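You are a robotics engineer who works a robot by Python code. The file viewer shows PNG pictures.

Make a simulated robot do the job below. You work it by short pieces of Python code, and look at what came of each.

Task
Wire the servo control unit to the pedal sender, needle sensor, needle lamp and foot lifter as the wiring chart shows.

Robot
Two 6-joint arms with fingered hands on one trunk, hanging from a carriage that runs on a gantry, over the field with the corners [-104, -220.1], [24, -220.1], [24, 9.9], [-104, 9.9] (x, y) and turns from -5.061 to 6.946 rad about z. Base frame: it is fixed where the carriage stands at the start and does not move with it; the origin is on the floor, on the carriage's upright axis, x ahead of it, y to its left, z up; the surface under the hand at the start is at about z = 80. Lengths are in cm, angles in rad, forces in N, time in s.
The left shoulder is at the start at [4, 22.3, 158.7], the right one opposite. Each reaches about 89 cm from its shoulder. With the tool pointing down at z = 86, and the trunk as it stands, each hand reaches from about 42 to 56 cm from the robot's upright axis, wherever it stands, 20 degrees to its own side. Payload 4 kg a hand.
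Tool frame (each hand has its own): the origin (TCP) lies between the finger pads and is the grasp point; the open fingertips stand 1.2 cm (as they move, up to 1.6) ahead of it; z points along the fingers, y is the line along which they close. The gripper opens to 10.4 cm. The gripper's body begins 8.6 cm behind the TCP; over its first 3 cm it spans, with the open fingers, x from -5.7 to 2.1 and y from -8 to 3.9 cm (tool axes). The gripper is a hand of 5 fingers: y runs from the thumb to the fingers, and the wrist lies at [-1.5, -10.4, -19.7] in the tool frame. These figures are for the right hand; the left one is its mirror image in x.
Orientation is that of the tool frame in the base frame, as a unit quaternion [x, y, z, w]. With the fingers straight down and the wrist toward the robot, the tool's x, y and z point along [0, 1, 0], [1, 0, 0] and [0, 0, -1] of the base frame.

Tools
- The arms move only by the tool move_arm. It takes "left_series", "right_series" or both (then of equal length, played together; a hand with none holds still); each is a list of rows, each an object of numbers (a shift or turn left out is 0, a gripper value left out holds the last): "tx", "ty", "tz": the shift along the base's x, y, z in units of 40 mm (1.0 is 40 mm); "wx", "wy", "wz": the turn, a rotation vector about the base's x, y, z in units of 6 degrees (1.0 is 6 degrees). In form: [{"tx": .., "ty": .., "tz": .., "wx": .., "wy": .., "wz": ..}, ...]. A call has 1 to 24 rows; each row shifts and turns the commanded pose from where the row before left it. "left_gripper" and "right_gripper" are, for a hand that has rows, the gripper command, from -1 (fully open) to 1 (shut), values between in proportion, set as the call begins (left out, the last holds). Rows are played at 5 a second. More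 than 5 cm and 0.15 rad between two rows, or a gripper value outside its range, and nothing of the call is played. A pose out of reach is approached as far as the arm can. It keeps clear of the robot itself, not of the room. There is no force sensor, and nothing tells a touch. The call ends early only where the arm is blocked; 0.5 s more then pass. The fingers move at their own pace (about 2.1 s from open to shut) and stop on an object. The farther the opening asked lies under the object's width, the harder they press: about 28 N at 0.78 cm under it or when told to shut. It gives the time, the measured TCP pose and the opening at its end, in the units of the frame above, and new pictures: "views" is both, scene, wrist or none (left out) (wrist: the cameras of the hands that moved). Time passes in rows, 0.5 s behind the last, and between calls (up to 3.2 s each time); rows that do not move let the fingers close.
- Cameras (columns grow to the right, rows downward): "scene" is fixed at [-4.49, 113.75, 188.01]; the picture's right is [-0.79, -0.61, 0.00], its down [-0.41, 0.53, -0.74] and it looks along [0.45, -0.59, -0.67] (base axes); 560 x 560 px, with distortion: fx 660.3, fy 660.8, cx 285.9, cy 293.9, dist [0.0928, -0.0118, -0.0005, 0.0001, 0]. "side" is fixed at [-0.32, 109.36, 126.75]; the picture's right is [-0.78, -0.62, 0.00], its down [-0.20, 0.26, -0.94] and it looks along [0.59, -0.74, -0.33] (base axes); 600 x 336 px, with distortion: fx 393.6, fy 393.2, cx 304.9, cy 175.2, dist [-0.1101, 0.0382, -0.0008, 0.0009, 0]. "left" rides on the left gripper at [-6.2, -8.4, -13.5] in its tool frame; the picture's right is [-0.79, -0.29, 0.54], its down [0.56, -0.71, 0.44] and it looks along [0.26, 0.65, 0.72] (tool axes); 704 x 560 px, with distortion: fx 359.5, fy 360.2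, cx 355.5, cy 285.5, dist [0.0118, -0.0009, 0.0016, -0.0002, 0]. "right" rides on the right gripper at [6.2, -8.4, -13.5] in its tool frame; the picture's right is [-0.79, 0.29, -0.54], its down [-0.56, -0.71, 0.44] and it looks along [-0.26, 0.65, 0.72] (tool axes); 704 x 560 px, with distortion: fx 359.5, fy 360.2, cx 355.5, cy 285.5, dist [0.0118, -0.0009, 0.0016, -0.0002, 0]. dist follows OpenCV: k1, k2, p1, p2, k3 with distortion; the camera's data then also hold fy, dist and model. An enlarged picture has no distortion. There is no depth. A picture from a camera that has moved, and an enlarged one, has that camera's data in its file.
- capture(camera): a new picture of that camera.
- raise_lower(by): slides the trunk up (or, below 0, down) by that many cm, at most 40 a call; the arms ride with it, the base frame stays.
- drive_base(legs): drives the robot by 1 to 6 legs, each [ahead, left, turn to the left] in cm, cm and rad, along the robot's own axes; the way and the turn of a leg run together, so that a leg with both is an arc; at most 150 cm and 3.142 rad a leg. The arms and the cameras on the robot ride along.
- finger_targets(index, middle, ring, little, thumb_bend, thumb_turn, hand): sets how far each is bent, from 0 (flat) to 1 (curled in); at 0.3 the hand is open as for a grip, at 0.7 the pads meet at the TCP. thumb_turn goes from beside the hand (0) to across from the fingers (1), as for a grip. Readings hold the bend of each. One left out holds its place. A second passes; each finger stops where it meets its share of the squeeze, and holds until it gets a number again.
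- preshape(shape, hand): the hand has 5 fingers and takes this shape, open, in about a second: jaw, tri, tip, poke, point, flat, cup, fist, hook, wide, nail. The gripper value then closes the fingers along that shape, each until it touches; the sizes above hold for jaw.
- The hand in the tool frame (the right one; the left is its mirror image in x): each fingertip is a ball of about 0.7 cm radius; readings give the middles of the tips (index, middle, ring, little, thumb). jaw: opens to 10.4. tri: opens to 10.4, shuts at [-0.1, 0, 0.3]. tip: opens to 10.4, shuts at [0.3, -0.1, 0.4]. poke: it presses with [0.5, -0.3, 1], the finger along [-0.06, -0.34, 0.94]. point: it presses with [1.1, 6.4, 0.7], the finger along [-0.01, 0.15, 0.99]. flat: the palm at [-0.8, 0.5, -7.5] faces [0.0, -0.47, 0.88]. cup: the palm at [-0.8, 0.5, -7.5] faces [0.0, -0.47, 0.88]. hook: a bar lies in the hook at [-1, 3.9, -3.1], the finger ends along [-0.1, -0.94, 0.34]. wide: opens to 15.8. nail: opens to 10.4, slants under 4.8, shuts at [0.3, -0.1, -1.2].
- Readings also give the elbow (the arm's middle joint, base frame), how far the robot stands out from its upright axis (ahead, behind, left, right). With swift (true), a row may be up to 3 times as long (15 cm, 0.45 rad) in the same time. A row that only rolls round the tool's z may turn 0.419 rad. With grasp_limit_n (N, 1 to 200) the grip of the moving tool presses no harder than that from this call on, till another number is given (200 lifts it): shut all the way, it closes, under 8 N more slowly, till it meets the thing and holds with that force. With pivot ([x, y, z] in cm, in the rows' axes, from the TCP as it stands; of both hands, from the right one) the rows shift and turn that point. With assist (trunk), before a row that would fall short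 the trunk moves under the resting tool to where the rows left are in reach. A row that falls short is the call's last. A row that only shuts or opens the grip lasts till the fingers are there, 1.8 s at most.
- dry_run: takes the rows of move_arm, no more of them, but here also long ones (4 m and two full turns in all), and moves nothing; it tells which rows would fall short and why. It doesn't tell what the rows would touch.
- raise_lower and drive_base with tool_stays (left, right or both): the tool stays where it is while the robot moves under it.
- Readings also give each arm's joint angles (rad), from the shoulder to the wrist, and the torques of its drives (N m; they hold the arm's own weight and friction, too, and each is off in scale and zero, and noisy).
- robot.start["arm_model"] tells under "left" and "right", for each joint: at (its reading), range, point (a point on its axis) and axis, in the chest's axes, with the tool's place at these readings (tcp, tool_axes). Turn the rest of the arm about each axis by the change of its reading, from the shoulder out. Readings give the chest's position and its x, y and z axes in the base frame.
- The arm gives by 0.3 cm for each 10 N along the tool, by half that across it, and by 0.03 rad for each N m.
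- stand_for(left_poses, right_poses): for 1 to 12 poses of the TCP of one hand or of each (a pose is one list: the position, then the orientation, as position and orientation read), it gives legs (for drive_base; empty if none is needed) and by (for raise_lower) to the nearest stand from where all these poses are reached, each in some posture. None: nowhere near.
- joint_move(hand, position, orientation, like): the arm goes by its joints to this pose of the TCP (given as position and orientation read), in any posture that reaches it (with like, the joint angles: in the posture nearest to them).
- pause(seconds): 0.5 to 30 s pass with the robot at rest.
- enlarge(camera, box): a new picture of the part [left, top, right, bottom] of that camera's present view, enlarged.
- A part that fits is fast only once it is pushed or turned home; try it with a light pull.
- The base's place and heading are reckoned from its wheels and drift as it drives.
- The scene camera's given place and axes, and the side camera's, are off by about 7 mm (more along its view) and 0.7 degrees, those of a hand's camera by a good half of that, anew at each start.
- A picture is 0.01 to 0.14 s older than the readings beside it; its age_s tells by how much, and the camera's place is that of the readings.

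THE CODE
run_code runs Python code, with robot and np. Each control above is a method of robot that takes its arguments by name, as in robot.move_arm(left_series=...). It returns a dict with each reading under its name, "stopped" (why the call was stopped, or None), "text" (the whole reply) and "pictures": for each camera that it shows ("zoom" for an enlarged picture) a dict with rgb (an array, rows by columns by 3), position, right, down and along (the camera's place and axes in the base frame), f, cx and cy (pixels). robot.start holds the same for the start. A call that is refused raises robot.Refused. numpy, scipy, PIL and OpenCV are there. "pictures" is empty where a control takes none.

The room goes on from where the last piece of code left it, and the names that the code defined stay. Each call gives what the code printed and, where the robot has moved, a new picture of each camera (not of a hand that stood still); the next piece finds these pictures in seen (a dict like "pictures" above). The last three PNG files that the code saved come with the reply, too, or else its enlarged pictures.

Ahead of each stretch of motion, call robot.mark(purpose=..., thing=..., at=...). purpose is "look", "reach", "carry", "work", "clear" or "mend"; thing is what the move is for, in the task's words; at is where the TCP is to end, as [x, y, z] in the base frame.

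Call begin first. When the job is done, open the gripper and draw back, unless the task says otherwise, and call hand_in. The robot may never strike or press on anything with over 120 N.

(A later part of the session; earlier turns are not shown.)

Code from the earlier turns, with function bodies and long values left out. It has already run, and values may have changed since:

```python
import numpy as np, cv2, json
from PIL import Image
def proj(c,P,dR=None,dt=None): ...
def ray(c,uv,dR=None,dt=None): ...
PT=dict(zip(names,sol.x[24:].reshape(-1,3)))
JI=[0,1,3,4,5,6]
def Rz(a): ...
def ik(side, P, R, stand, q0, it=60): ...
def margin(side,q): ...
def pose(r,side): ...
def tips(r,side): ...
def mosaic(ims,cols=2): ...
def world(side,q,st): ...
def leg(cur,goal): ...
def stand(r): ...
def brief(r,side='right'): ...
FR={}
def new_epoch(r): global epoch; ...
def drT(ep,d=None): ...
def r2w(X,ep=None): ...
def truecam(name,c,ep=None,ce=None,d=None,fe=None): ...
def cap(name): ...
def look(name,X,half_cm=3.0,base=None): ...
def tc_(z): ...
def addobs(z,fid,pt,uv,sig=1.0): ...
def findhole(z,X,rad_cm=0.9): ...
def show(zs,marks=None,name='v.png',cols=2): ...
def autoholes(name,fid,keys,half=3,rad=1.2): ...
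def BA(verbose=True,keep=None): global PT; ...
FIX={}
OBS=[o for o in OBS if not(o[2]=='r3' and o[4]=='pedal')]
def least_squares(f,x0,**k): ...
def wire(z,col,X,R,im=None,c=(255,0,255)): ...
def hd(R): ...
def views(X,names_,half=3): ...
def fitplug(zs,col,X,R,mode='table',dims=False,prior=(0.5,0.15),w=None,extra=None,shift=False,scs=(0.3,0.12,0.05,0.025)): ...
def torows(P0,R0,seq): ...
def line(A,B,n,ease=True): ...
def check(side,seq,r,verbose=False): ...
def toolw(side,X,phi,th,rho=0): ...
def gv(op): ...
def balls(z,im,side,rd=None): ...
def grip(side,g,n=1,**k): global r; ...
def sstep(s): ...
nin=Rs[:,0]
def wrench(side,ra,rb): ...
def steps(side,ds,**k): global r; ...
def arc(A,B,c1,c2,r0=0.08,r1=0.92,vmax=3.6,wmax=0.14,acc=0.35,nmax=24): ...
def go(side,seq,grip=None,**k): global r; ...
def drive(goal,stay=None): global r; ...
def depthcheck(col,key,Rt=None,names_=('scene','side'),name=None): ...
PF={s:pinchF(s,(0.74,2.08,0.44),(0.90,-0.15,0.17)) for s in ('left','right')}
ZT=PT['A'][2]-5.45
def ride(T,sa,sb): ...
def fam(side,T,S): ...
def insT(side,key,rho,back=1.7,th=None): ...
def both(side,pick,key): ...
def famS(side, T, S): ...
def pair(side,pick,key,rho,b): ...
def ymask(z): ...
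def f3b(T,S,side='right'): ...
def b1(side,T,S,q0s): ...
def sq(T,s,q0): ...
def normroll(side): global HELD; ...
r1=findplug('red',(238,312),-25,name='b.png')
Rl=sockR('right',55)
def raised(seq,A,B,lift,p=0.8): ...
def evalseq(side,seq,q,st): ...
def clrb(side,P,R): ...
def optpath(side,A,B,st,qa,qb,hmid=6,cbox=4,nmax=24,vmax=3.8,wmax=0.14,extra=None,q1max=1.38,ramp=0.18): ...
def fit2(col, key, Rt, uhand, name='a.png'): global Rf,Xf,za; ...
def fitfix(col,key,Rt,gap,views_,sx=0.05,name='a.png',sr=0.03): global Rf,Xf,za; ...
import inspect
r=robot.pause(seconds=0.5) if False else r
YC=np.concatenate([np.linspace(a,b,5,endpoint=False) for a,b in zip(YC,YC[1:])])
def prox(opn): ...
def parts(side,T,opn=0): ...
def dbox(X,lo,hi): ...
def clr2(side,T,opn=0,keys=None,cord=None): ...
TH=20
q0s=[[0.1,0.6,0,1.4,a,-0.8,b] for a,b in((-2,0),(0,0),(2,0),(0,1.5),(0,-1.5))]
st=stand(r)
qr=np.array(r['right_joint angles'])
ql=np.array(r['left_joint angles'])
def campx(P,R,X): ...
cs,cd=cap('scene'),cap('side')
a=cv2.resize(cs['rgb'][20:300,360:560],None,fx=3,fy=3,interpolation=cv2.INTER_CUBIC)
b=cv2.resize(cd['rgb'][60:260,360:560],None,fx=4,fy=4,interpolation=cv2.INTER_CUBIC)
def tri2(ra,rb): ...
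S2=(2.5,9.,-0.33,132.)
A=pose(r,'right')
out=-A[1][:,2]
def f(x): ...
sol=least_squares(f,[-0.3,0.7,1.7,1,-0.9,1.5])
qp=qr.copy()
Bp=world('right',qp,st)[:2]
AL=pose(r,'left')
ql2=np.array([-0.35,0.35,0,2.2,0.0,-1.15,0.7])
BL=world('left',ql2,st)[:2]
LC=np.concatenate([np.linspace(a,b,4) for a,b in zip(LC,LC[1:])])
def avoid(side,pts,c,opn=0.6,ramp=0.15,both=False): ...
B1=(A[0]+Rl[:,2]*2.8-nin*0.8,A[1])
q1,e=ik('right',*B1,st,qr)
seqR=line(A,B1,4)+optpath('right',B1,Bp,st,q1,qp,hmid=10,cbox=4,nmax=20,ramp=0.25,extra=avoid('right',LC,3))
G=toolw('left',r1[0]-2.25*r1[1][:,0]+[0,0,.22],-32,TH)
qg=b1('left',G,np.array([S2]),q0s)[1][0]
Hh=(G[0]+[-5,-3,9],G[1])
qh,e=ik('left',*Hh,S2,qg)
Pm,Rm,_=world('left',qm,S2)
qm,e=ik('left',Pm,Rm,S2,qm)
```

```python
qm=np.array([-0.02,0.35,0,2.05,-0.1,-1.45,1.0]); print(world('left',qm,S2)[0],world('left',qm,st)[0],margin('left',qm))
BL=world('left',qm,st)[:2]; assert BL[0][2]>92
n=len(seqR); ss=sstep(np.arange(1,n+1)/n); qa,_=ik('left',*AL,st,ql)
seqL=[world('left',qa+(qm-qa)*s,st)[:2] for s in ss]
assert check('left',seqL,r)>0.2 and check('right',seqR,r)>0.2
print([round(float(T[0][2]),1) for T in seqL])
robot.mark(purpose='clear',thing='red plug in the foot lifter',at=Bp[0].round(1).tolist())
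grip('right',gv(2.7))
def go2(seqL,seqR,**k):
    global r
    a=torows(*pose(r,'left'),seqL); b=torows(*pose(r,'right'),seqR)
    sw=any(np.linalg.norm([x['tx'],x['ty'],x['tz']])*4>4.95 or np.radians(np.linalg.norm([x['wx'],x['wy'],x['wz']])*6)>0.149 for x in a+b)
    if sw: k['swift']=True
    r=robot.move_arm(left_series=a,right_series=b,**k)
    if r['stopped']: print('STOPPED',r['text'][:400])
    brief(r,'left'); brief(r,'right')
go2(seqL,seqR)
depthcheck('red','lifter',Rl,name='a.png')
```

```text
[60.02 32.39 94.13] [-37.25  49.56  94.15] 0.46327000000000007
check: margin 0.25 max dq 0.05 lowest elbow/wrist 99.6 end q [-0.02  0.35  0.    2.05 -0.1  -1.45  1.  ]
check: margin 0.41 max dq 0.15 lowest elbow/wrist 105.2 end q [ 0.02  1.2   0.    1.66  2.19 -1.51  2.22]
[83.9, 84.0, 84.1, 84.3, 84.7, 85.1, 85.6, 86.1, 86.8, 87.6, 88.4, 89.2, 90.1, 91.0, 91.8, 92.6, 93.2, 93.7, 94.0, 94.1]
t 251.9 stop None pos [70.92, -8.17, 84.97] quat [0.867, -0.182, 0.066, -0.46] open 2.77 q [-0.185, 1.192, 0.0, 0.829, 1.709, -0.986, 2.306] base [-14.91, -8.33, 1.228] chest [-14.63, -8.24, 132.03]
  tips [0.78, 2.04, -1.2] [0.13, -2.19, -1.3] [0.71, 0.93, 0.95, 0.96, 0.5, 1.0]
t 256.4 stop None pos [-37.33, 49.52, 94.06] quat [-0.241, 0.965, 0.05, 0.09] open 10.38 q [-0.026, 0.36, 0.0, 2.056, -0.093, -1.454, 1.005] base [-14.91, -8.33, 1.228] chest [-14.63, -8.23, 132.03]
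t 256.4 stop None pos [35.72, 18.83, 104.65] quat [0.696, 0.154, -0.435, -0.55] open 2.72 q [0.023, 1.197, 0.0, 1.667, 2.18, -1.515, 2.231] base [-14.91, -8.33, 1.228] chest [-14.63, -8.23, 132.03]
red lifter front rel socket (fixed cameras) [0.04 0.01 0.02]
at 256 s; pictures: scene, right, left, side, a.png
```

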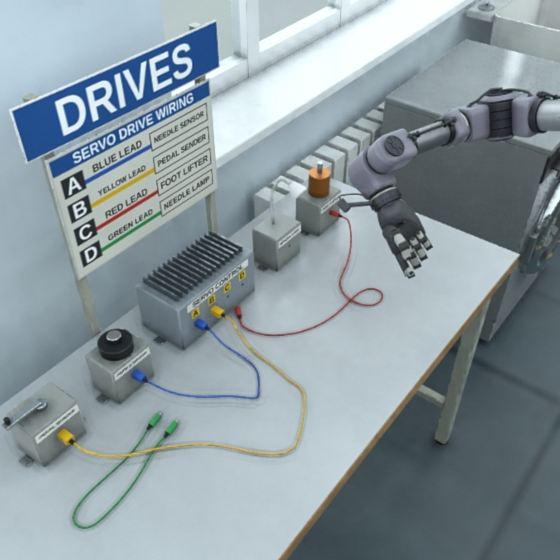

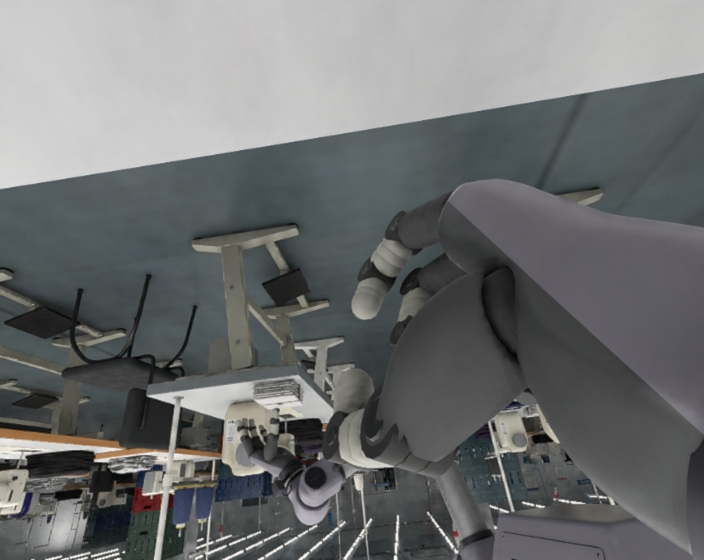

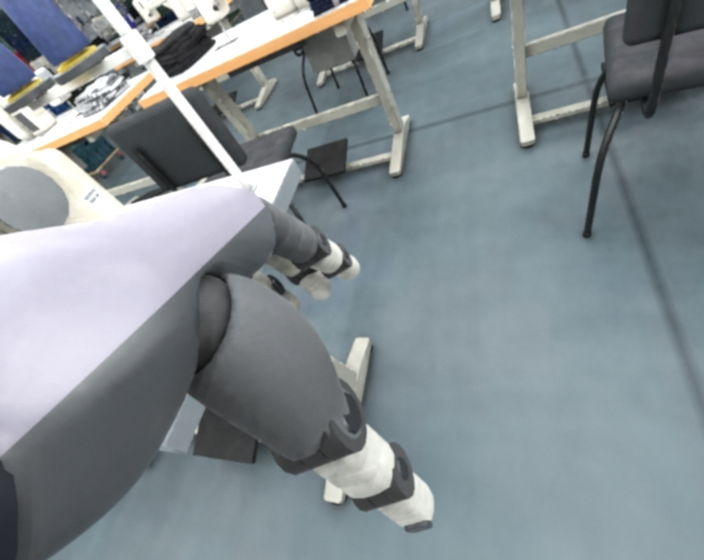

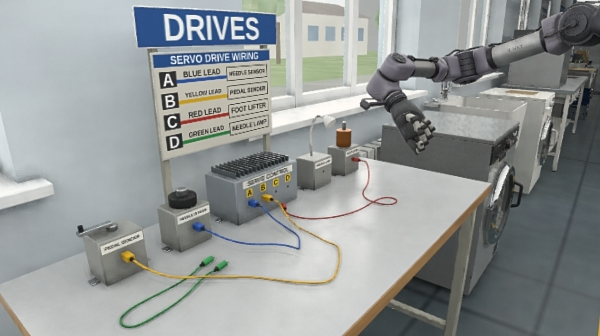

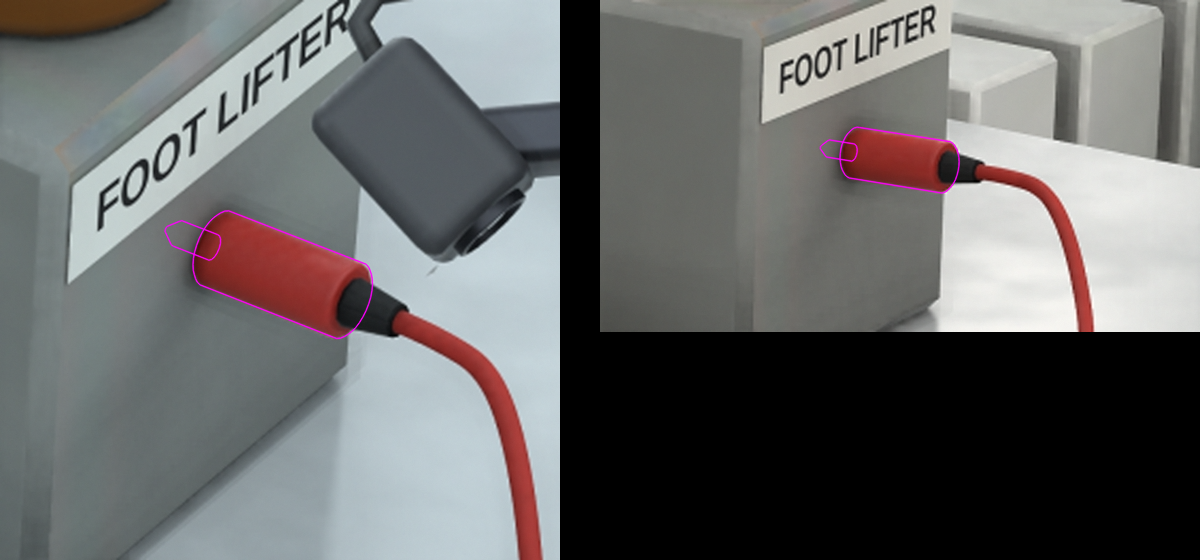

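```python
st=stand(r); cur=r['robot x, y, heading']; lg=leg(cur,S2[:3]); print(lg)
def sweep(cur,lg,n=20):
    p=np.array(cur[:2],float); h=cur[2]; out=[]
    for i in range(n):
        p=p+Rz(h+lg[2]/n/2)[:2,:2]@np.array(lg[:2])/n; h+=lg[2]/n; out.append((p[0],p[1],h,st[3]))
    return out
for s_ in sweep(cur,lg)[1::2]:
    o=[]
    for side in('left','right'):
        T=ride(pose(r,side),st,s_); d,b=clrb(side,T[0][None],T[1][None]); o+=[T[0].round(0).tolist(),d.round(1),b.round(1)]
    print(np.round(s_,1),*o)
```

```text
[25.731331345162697, 8.931529011603569, -1.558]
[-14.7  -5.6   1.1 132. ] [-28.0, 55.0, 94.0] [14.3] [94.4] [39.0, 13.0, 105.0] [19.9] [12.]
[-14.   -3.    0.9 132. ] [-18.0, 59.0, 94.0] [14.3] [85.8] [42.0, 7.0, 105.0] [19.9] [12.6]
[-13.   -0.5   0.8 132. ] [-7.0, 61.0, 94.0] [14.3] [76.9] [44.0, 1.0, 105.0] [19.9] [18.2]
[-11.5   1.8   0.6 132. ] [4.0, 62.0, 94.0] [14.3] [67.7] [45.0, -6.0, 105.0] [19.9] [20.4]
[ -9.8   3.9   0.4 132. ] [15.0, 61.0, 94.0] [14.3] [56.6] [45.0, -12.0, 105.0] [19.9] [25.]
[ -7.7   5.7   0.3 132. ] [25.0, 58.0, 94.0] [14.3] [45.7] [44.0, -19.0, 105.0] [19.9] [31.7]
[ -5.4   7.1   0.1 132. ] [35.0, 54.0, 94.0] [14.3] [35.4] [42.0, -25.0, 105.0] [19.9] [35.8]
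[ -2.9   8.1  -0.  132. ] [45.0, 48.0, 94.0] [14.3] [25.7] [39.0, -31.0, 105.0] [19.9] [41.]
[ -0.2   8.8  -0.2 132. ] [53.0, 41.0, 94.0] [14.3] [17.2] [35.0, -36.0, 105.0] [19.9] [46.9]
[  2.5   9.   -0.3 132. ] [60.0, 32.0, 94.0] [14.3] [10.2] [30.0, -41.0, 105.0] [19.9] [53.3]
at 256 s; pictures: none, as the robot has not moved
```

```python
robot.mark(purpose='reach',thing='red plug for socket C',at=[60,32.4,94])
drive(S2[:3]); brief(r,'left')
r=robot.preshape(shape='nail',hand='left'); brief(r,'left'); print(r['left_fingertips'])
Image.fromarray(cap('left')['rgb']).save('a.png')
```

```text
t 260.7 stop None pos [29.8, -41.45, 104.65] quat [-0.604, 0.376, -0.079, 0.698] open 2.72 q [0.028, 1.194, 0.0, 1.663, 2.176, -1.52, 2.22] base [2.23, 8.77, -0.341] chest [2.45, 8.89, 131.99]
t 260.7 stop None pos [59.98, 32.05, 94.09] quat [0.509, 0.855, -0.027, 0.098] open 10.38 q [-0.028, 0.363, 0.0, 2.056, -0.091, -1.452, 1.007] base [2.23, 8.77, -0.341] chest [2.45, 8.89, 131.99]
t 261.6 stop None pos [59.99, 32.03, 94.09] quat [0.509, 0.855, -0.027, 0.098] open 9.92 q [-0.028, 0.363, 0.0, 2.056, -0.091, -1.452, 1.007] base [2.24, 8.77, -0.341] chest [2.46, 8.89, 131.99]
[[-1.15, 5.73, 0.31], [0.99, -0.29, -4.2], [2.62, -0.69, -5.25], [4.17, -1.02, -5.6], [0.01, -5.9, 0.16]]
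at 262 s; pictures: scene, right, left, side, a.png
```

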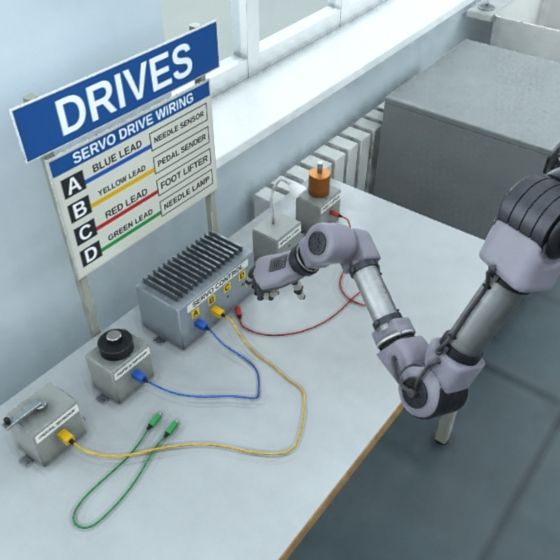

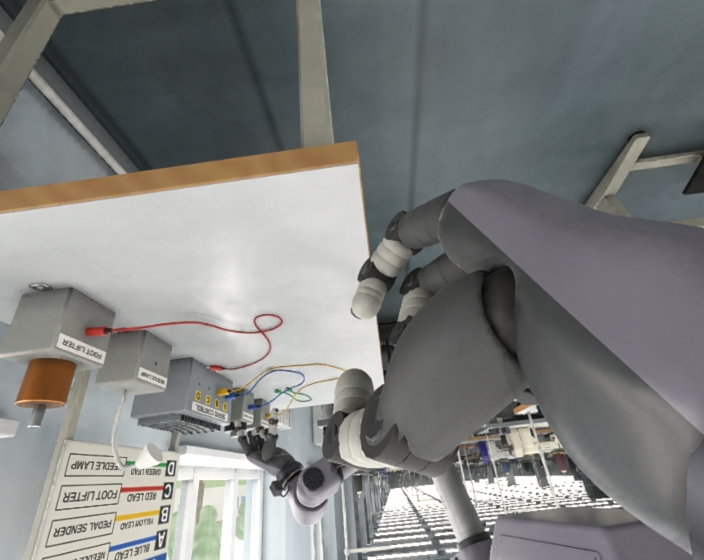

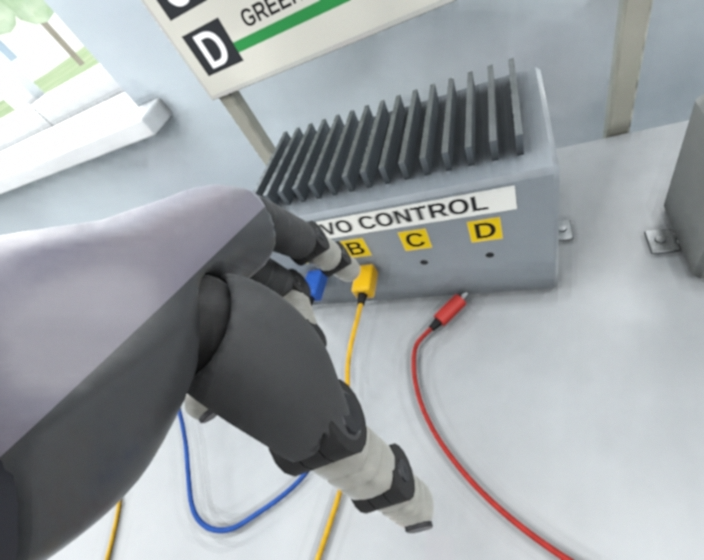

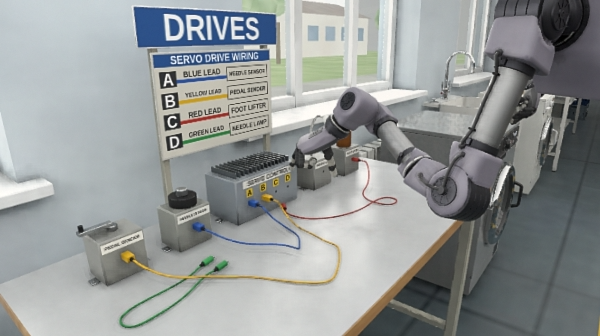

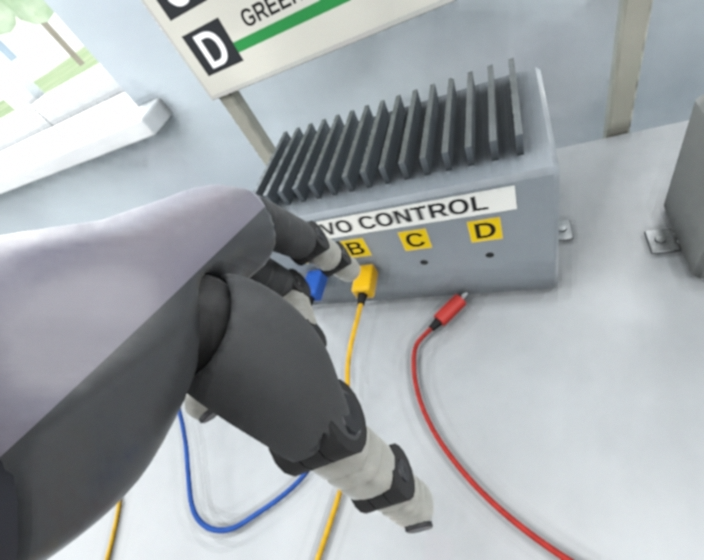

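```python
print({k:v.round(2).tolist() for k,v in PT.items()}); print(list(FIX.keys()))
print([(o[0],o[2],o[3],o[4]) for o in OBS if o[0]=='left'])
zl=autoholes('left','l1',['C','D'],2.5)
scr=[k for k in PT if k.startswith('sc_')]; c=cap('left'); tc=truecam('left',c)
for k in scr: print(k,proj(tc,PT[k]))
```

```text
{'A': [73.01, 42.83, 85.36], 'B': [73.03, 37.62, 85.36], 'C': [73.03, 32.41, 85.36], 'D': [73.06, 27.2, 85.36], 'lamp': [73.12, 8.98, 85.37], 'lifter': [73.19, -9.05, 85.37], 'pedal': [72.85, 79.08, 85.38], 'sensor': [72.93, 61.06, 85.37], 'sc_lampL': [77.09, 14.95, 80.24], 'sc_liftL': [77.13, -3.01, 80.25], 'sc_ctlR': [79.57, 21.47, 80.25], 'sc_ctlL': [79.53, 48.55, 80.24], 'sc_senL': [76.97, 67.04, 80.24], 'sc_pedL': [76.89, 85.09, 80.24], 'r1tip': [48.0, 36.28, 80.47], 'r2tip': [44.12, 37.23, 80.48], 'r1boot': [46.84, 31.66, 80.48], 'r2boot': [42.96, 32.64, 80.48], 'y1boot': [37.39, 34.31, 80.56], 'y2boot': [33.68, 32.83, 80.54], 'b1boot': [53.35, 23.16, 80.6], 'b2boot': [50.18, 20.72, 80.62], 'g1tip': [64.73, 62.38, 80.55], 'g2tip': [60.8, 61.68, 80.52], 'g1boot': [63.81, 67.04, 80.58], 'g2boot': [59.91, 66.37, 80.6]}
['@ri', '@li', '@lm']
[('left', 'left0', 0, 'A'), ('left', 'left0', 0, 'B'), ('left', 'left0', 0, 'C'), ('left', 'left0', 0, 'D'), ('left', 'left0', 0, 'lamp'), ('left', 'left0', 0, 'lifter'), ('left', 'left0', 0, 'sc_lampL'), ('left', 'left0', 0, 'sc_liftL'), ('left', 'left0', 0, 'sc_ctlR'), ('left', 'left0', 0, 'r1tip'), ('left', 'left0', 0, 'r2tip'), ('left', 'left0', 0, 'r1boot'), ('left', 'left0', 0, 'r2boot'), ('left', 'left0', 0, 'y1boot'), ('left', 'left0', 0, 'y2boot'), ('left', 'left0', 0, 'b1boot'), ('left', 'left0', 0, 'b2boot'), ('left', 'l1', 1, 'g2tip'), ('left', 'left0', 0, '@li'), ('left', 'left0', 0, '@lm')]
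C [362.05 274.24] [349.1 281.8]
D [372.1  276.31] [352.96 283.76]
sc_lampL [657.19 240.55]
sc_liftL [1053.12  199.04]
sc_ctlR [559.73 229.9 ]
sc_ctlL [310.34 262.  ]
sc_senL [195.04 290.18]
sc_pedL [115.3  299.09]
at 262 s; pictures: 1028_zoom.png, 1029_zoom.png
```

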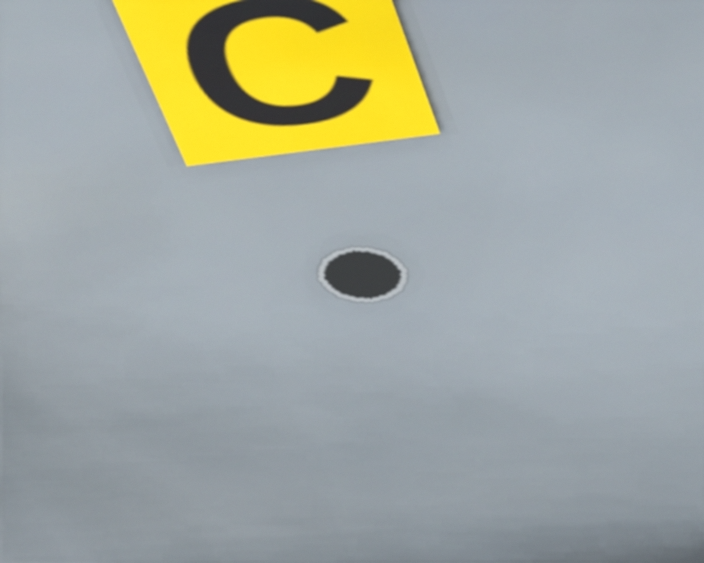

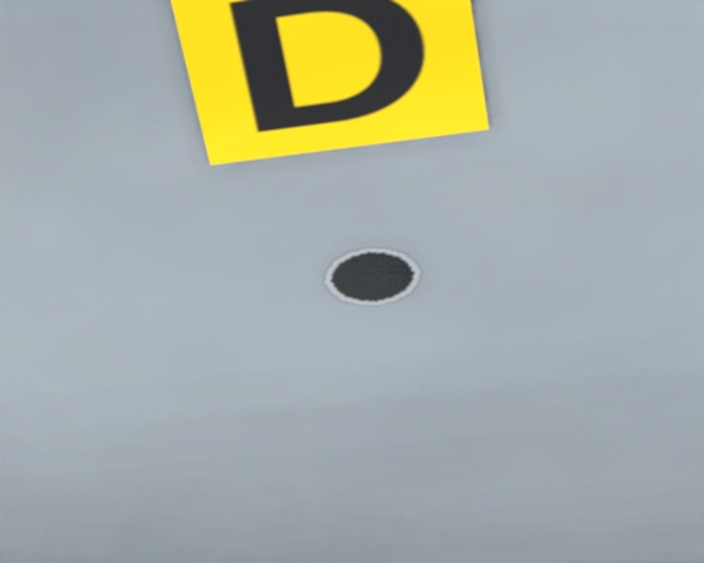

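```python
for i in (-1,-2): o=list(OBS[i]); o[2]='l2'; OBS[i]=tuple(o)
zsc=[look('left',PT[k],1.8) for k in ('sc_ctlR','sc_lampL')]
zr=[look('right',PT[k],4) for k in ('C','D','lamp')]
for z,k in zip(zsc+zr,('sc_ctlR','sc_lampL','C','D','lamp')): print(k,proj(tc_(z),PT[k]))
show(zsc+zr[1:],[PT[k] for k in('sc_ctlR','sc_lampL','C','D','lamp')],'a.png')
```

```text
sc_ctlR [355.4  287.64]
sc_lampL [354.37 282.18]
C [353.12 287.45]
D [356.69 276.8 ]
lamp [348.99 281.09]
at 262 s; pictures: a.png
```

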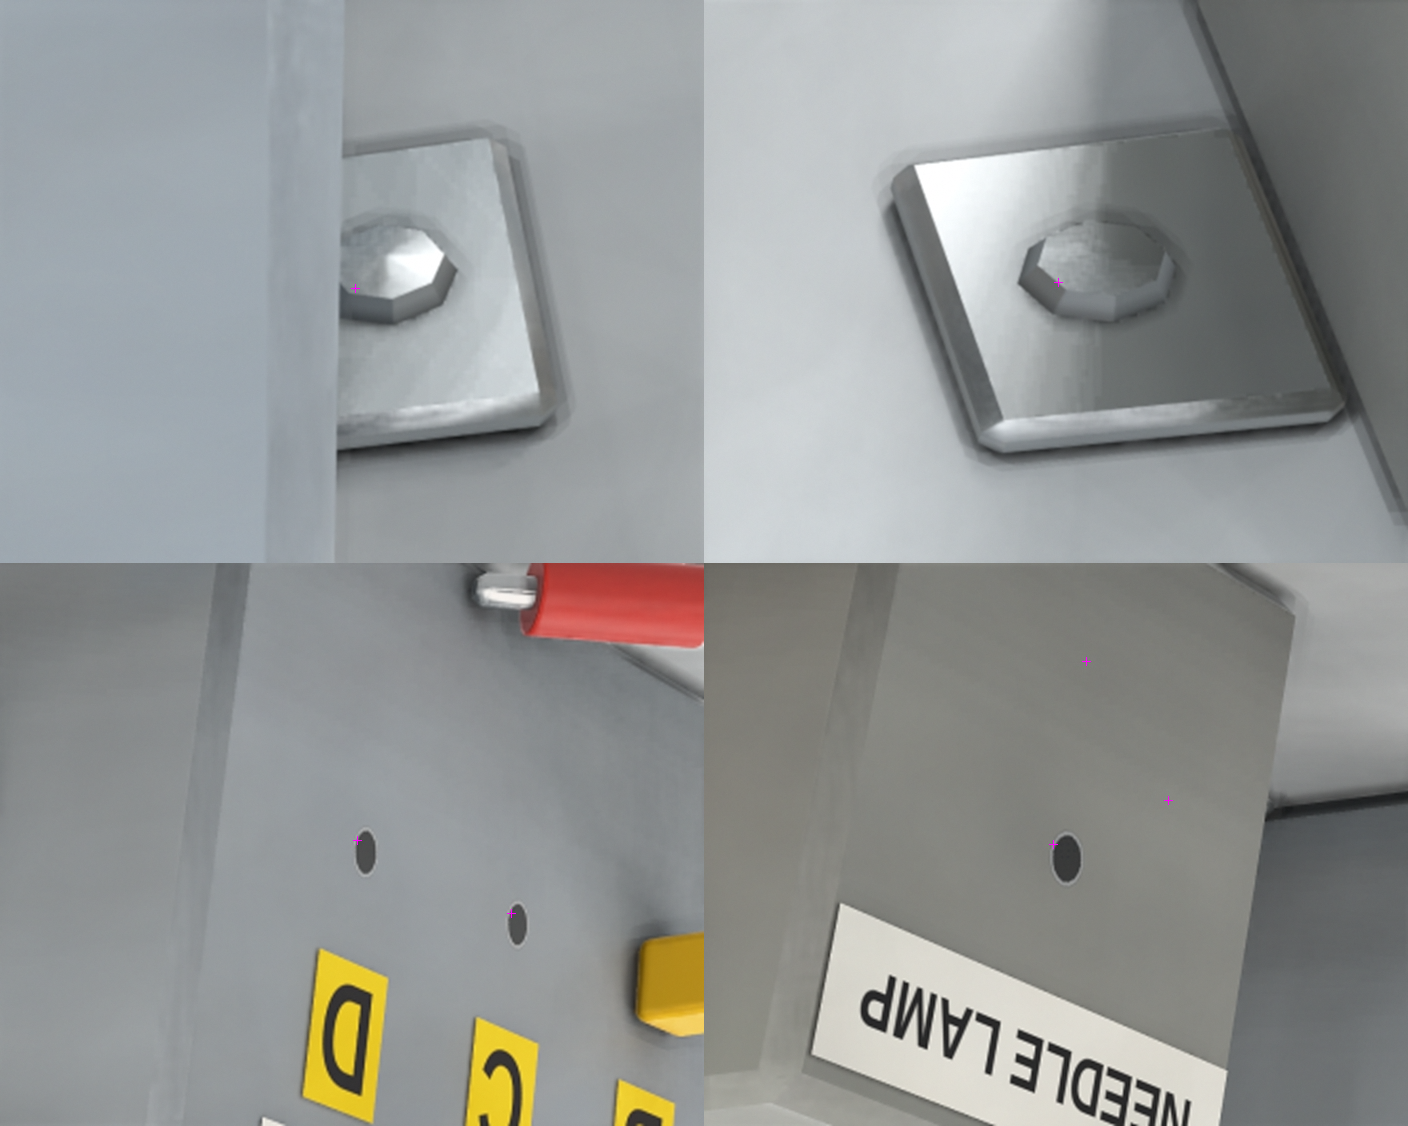

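```python
addobs(zsc[0],'l2','sc_ctlR',(388,260),4); addobs(zsc[1],'l2','sc_lampL',(399,258),4)
for z,k in zip(zr,('C','D','lamp')):
    uv,u=findhole(z,PT[k],0.8); print(k,uv,u)
    if uv is not None: addobs(z,'r14',k,uv,2)
BA()
zs=views(r1[0]-1.4*r1[1][:,0],['left','scene','side','right'],3.2)
def withfr(z,fid):
    z=dict(z); fe=FR[fid]; A,t=drT(z['ep']); Rr=A.T@cv2.Rodrigues(np.array(fe[:3]))[0]@A
    z['position']=np.array(z['position'])+A.T@fe[3:]
    for k in('right','down','along'): z[k]=Rr@np.array(z[k])
    return z
zs[0]=withfr(zs[0],'l2'); zs[3]=withfr(zs[3],'r14'); print(FR['l2'],FR['r14'])
r1=fitplug(zs,'red',*r1,extra=lambda X,R:np.array([(X[2]-ZT-0.675)/0.04]),w=[1,.7,.5,.7]); print(r1[0],hd(r1[1]))
Image.fromarray(mosaic([wire(z,'red',*r1) for z in zs],2)).save('a.png')
```

```text
C None [353.12 287.45]
D [365.29 288.88] [356.69 276.8 ]
lamp [362.44 295.22] [348.99 281.09]
rms 0.36 worst [('right0', '@ri', [0.0, -1.3]), ('side0', 'sc_lampL', [-0.6, -1.3]), ('left0', 'sc_ctlR', [-1.1, -0.5]), ('r2', 'g2tip', [-0.2, 1.1])]
scene [-0.13  0.46 -0.1 ] [ 0.15 -0.53  0.9 ]
side [ 0.26 -0.13  0.27] [-0.51  0.31 -0.44]
left [0.3  0.04 0.04] [-0.09  0.02 -0.18]
right [-0.46  0.19  0.41] [-0.06  0.03 -0.31]
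drift 9 [0.   0.06] 0.03
{'pedal': [72.88, 79.04, 85.47], 'sensor': [72.94, 61.03, 85.46], 'A': [73.0, 42.81, 85.45], 'B': [73.02, 37.6, 85.45], 'C': [73.02, 32.39, 85.45], 'D': [73.04, 27.19, 85.45], 'lamp': [73.07, 8.98, 85.46], 'lifter': [73.12, -9.03, 85.46], 'sc_ctlL': [79.52, 48.52, 80.35]}
[ 0.    0.   -0.   -0.02  0.03 -0.04] [-0.    0.   -0.    0.02 -0.03 -0.02]
[72.32 30.24 80.6 ] -40.47190672805419
at 262 s; pictures: a.png
```

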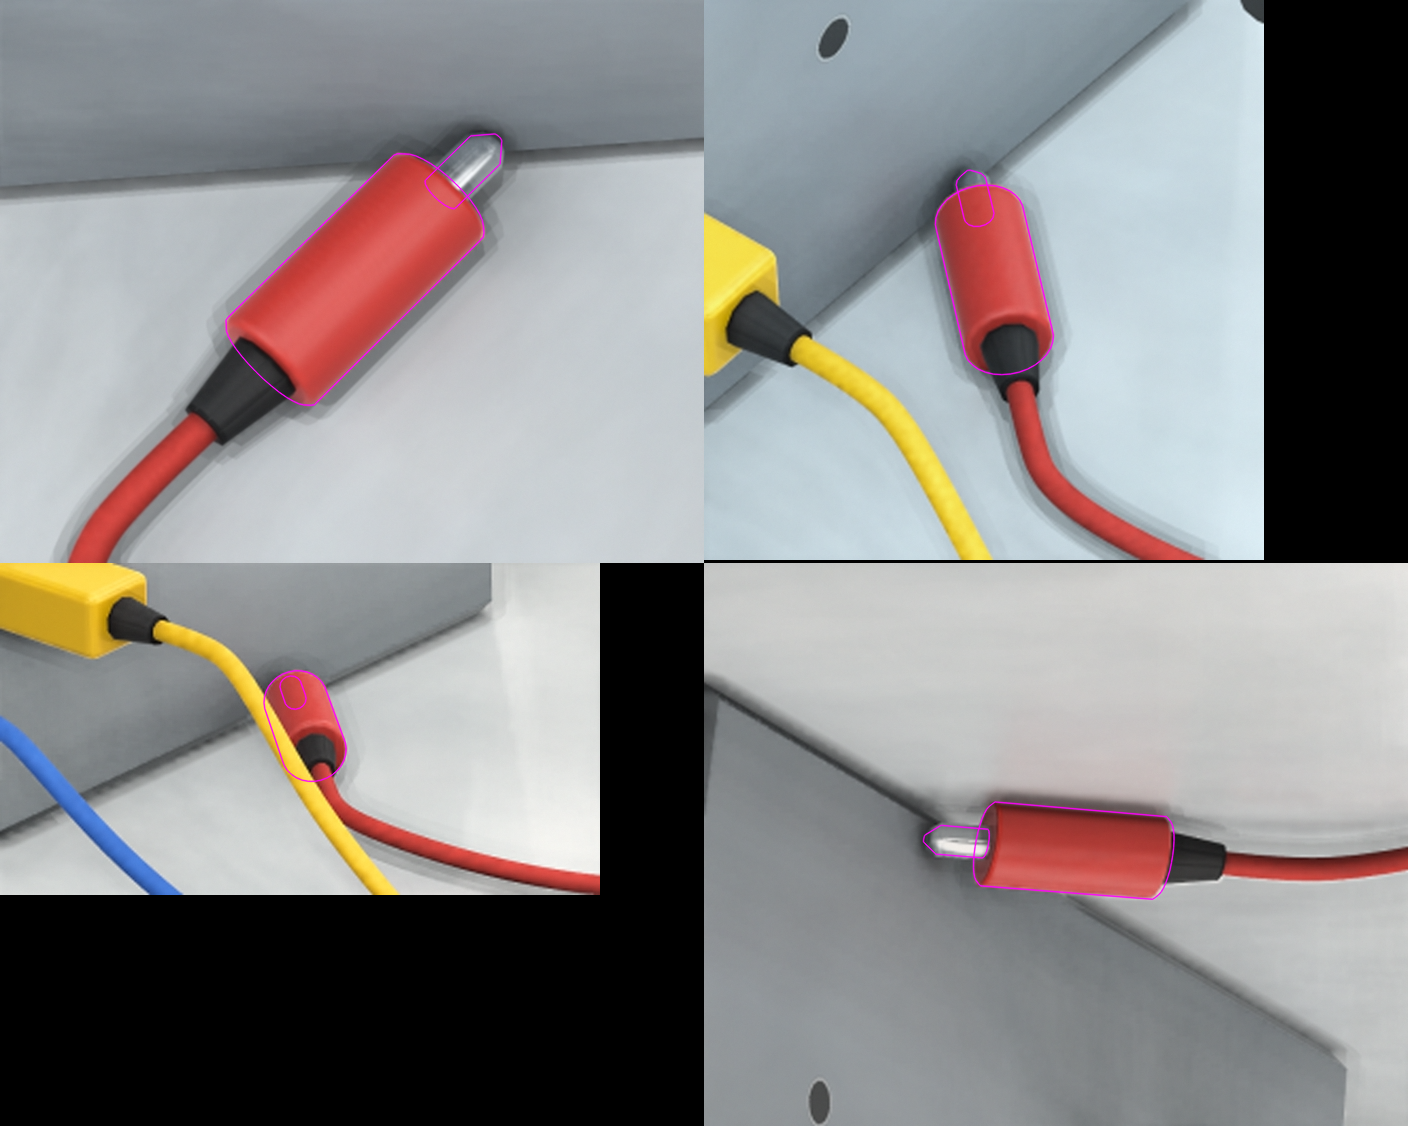

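```python
ZT=79.98
r1=fitplug(zs,'red',*r1,extra=lambda X,R:np.array([(X[2]-ZT-0.675)/0.04]),w=[1,.7,.5,.7]); print(r1[0],hd(r1[1]))
st=stand(r); ql=np.array(r['left_joint angles'])
for back in (2.1,2.3):
  for phi in (-36,-32,-28):
    T=toolw('left',r1[0]-back*r1[1][:,0]+[0,0,.22],phi,TH); print(back,phi,clr2('left',T,0.42,['B'],YC),[clr2('left',(T[0]+[-.15*h,-.2*h,h],T[1]),0.42,['B'])['B'][0] for h in(0.5,1,1.5,2,3)])
```

```text
[72.31 30.24 80.61] -40.4630892828547
2.1 -36 {'table': (0.11, 20), 'box': (0.01, 18), 'B': (0.22, 6), 'cord': (0.51, 8)} [0.12, 0.04, 0.13, 0.23, 0.54]
2.1 -32 {'table': (0.11, 20), 'box': (0.24, 18), 'B': (0.23, 6), 'cord': (0.72, 8)} [0.06, -0.03, 0.06, 0.16, 0.48]
2.1 -28 {'table': (0.11, 20), 'box': (0.48, 18), 'B': (0.25, 6), 'cord': (0.99, 8)} [0.02, -0.08, 0.01, 0.11, 0.43]
2.3 -36 {'table': (0.11, 20), 'box': (0.16, 18), 'B': (0.1, 6), 'cord': (0.35, 8)} [0.02, -0.09, 0.0, 0.1, 0.42]
2.3 -32 {'table': (0.11, 20), 'box': (0.4, 18), 'B': (0.1, 6), 'cord': (0.56, 8)} [-0.04, -0.16, -0.07, 0.03, 0.36]
2.3 -28 {'table': (0.11, 20), 'box': (0.63, 18), 'B': (0.12, 6), 'cord': (0.85, 8)} [-0.07, -0.21, -0.12, -0.02, 0.31]
at 262 s; pictures: none, as the robot has not moved
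```

```python
G=toolw('left',r1[0]-2.15*r1[1][:,0]+[0,0,.24],-33,TH,-2); Hh=(G[0]+[-0.65,-1.0,2.0],G[1])
print([clr2('left',(G[0]+[-.32*h,-.5*h,h],G[1]),0.42,['B'])['B'][0] for h in(0,0.5,1,1.5,2,3)],clr2('left',G,0.42,['B'],YC))
A=pose(r,'left'); seq=arc(A,Hh,(2,-1.5,-1.5),(-2.2,-2.5,4),vmax=1.6,acc=0.2); print(len(seq))
assert check('left',seq,r)>0.25
for i,T in enumerate(seq):
    opn=max(0.42,(10-1.0*i)/2-0.65); print(T[0],clr2('left',T,min(opn,3),['A','B'],YC))
```

```text
[0.28, 0.17, 0.33, 0.58, 0.83, 1.44] {'table': (-0.01, 20), 'box': (0.23, 18), 'B': (0.28, 19), 'cord': (0.62, 8)}
12
check: margin 0.49 max dq 0.12 lowest elbow/wrist 98.7 end q [ 0.34  0.12  0.    1.19 -0.51 -1.25  1.8 ]
[60.61 31.61 93.57] {'table': (9.0, 0), 'box': (6.74, 18), 'A': (12.28, 18), 'B': (9.96, 0), 'cord': (10.16, 0)}
[61.47 31.12 92.73] {'table': (9.0, 0), 'box': (5.7, 18), 'A': (11.62, 18), 'B': (9.09, 0), 'cord': (9.37, 0)}
[62.47 30.64 91.66] {'table': (9.0, 0), 'box': (4.64, 18), 'A': (10.68, 18), 'B': (7.92, 18), 'cord': (8.35, 0)}
[63.46 30.23 90.54] {'table': (9.0, 0), 'box': (3.96, 18), 'A': (9.76, 18), 'B': (6.7, 18), 'cord': (7.3, 18)}
[64.45 29.9  89.38] {'table': (9.0, 0), 'box': (3.79, 18), 'A': (9.12, 18), 'B': (5.64, 18), 'cord': (6.28, 18)}
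[65.42 29.65 88.2 ] {'table': (8.45, 20), 'box': (3.61, 18), 'A': (8.64, 18), 'B': (4.67, 18), 'cord': (5.34, 18)}
[66.38 29.49 86.98] {'table': (7.31, 20), 'box': (3.37, 18), 'A': (8.35, 18), 'B': (3.86, 18), 'cord': (4.54, 2)}
[67.32 29.43 85.74] {'table': (6.14, 20), 'box': (3.04, 18), 'A': (7.9, 2), 'B': (3.33, 2), 'cord': (3.58, 2)}
[68.23 29.51 84.48] {'table': (4.92, 20), 'box': (2.59, 18), 'A': (7.46, 2), 'B': (2.57, 2), 'cord': (2.8, 2)}
[69.08 29.75 83.23] {'table': (3.7, 20), 'box': (1.9, 18), 'A': (6.93, 19), 'B': (1.99, 19), 'cord': (2.09, 4)}
[69.73 30.12 82.2 ] {'table': (2.68, 20), 'box': (1.28, 18), 'A': (6.42, 19), 'B': (1.24, 19), 'cord': (1.63, 4)}
[70.12 30.49 81.51] {'table': (1.99, 20), 'box': (0.88, 18), 'A': (6.04, 19), 'B': (0.83, 19), 'cord': (1.45, 4)}
at 262 s; pictures: none, as the robot has not moved
```

```python
robot.mark(purpose='reach',thing='red plug for socket C',at=G[0].round(1).tolist())
go('left',seq,gv(2.1))
def seeG(col,pl,half=3.6,side='left',name='a.png',fit=True):
    global zs
    zs=views(pl[0]-1.8*pl[1][:,0]+[0,0,1.2],[side,'scene','side','right'],half); zs[3]=withfr(zs[3],RF)
    if fit:
        p=fitplug([zs[0]],col,*pl,extra=lambda X,R:np.array([(X[2]-ZT-0.675)/0.01]),w=[1]); print('hand view only',p[0]-pl[0],hd(p[1]).round(1))
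    Image.fromarray(mosaic([balls(z,wire(z,col,*pl),side) for z in zs],2)).save(name)
    print('tips rel plug',((r2w(tips(r,side))[[0,4]]-pl[0])@pl[1]).round(2).tolist())
RF='r14'; seeG('red',r1)
```

```text
t 264.5 stop None pos [70.1, 30.75, 81.43] quat [0.15, 0.973, -0.053, 0.167] open 2.19 q [0.335, 0.124, 0.0, 1.192, -0.508, -1.248, 1.792] base [2.24, 8.77, -0.341] chest [2.46, 8.88, 131.99]
  err [-0.02  0.26 -0.08] [ 0.04 -0.06 -0.28] tips [-0.77, 1.69, -1.23] [-0.15, -1.88, -1.21]
hand view only [ 0.   -0.11  0.04] -40.9
tips rel plug [[-2.47, 0.77, 2.15], [-1.64, -2.76, 2.11]]
at 265 s; pictures: scene, left, side, a.png
```

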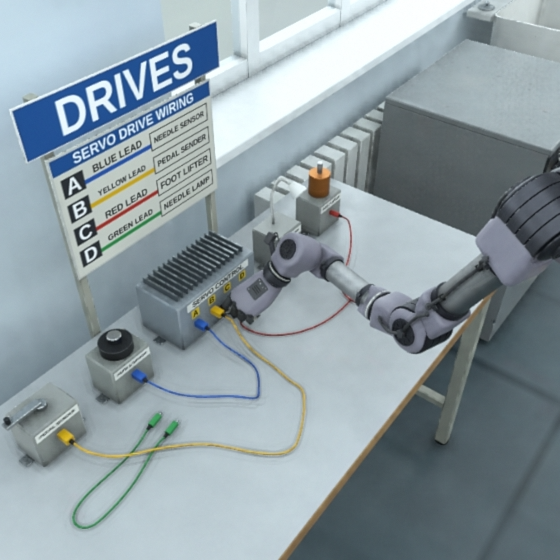

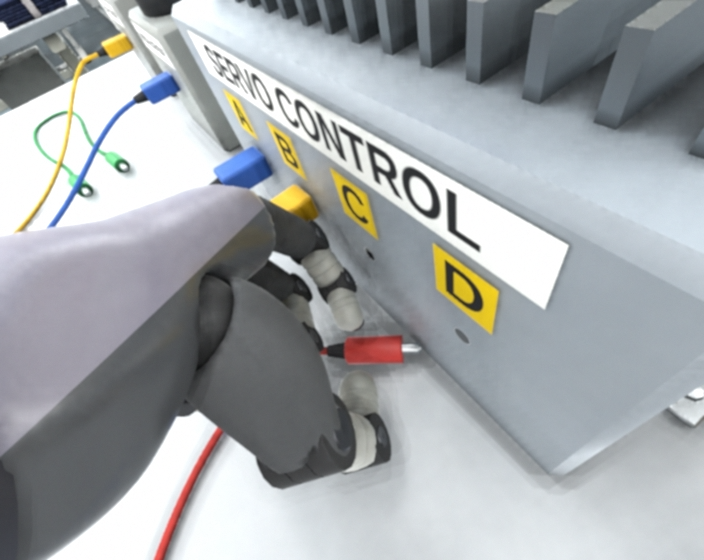

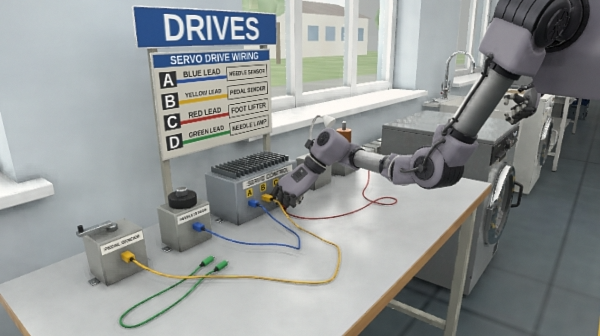

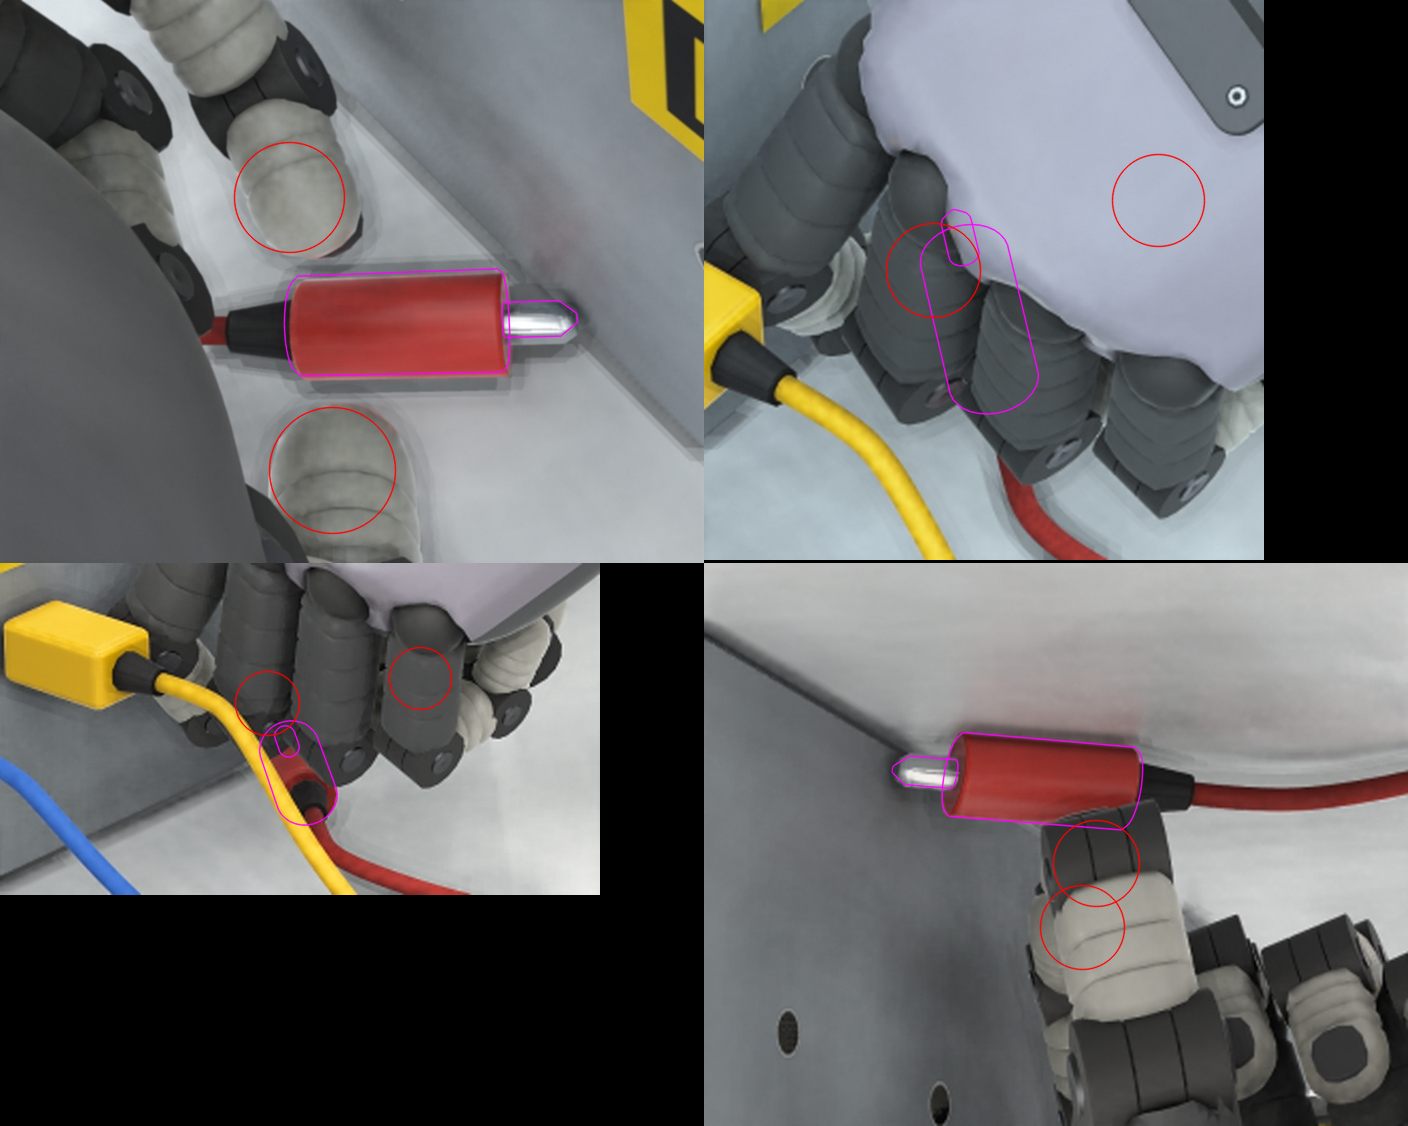

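```python
r0=r
d=np.array([0.45,0.72,-1.83]); steps('left',[(d*0.6,3),(d*0.4,3)])
wrench('left',r,r0); seeG('red',r1)
```

```text
t 266.1 stop None pos [70.8, 31.35, 79.74] quat [0.15, 0.973, -0.053, 0.167] open 2.19 q [0.353, 0.133, 0.0, 1.103, -0.511, -1.183, 1.824] base [2.24, 8.78, -0.341] chest [2.47, 8.88, 131.99]
  tips [-0.77, 1.69, -1.23] [-0.15, -1.88, -1.21]
dtau [ 0.13 -0.38  0.55  0.05 -0.14 -0.06] force by hand [-2.24 -0.76  2.16] resid [-0.04  0.04  0.09  0.14  0.04 -0.03]
hand view only [-0.06 -0.08  0.04] -40.7
tips rel plug [[-2.33, 1.68, 0.46], [-1.5, -1.85, 0.42]]
at 266 s; pictures: scene, left, side, a.png
```

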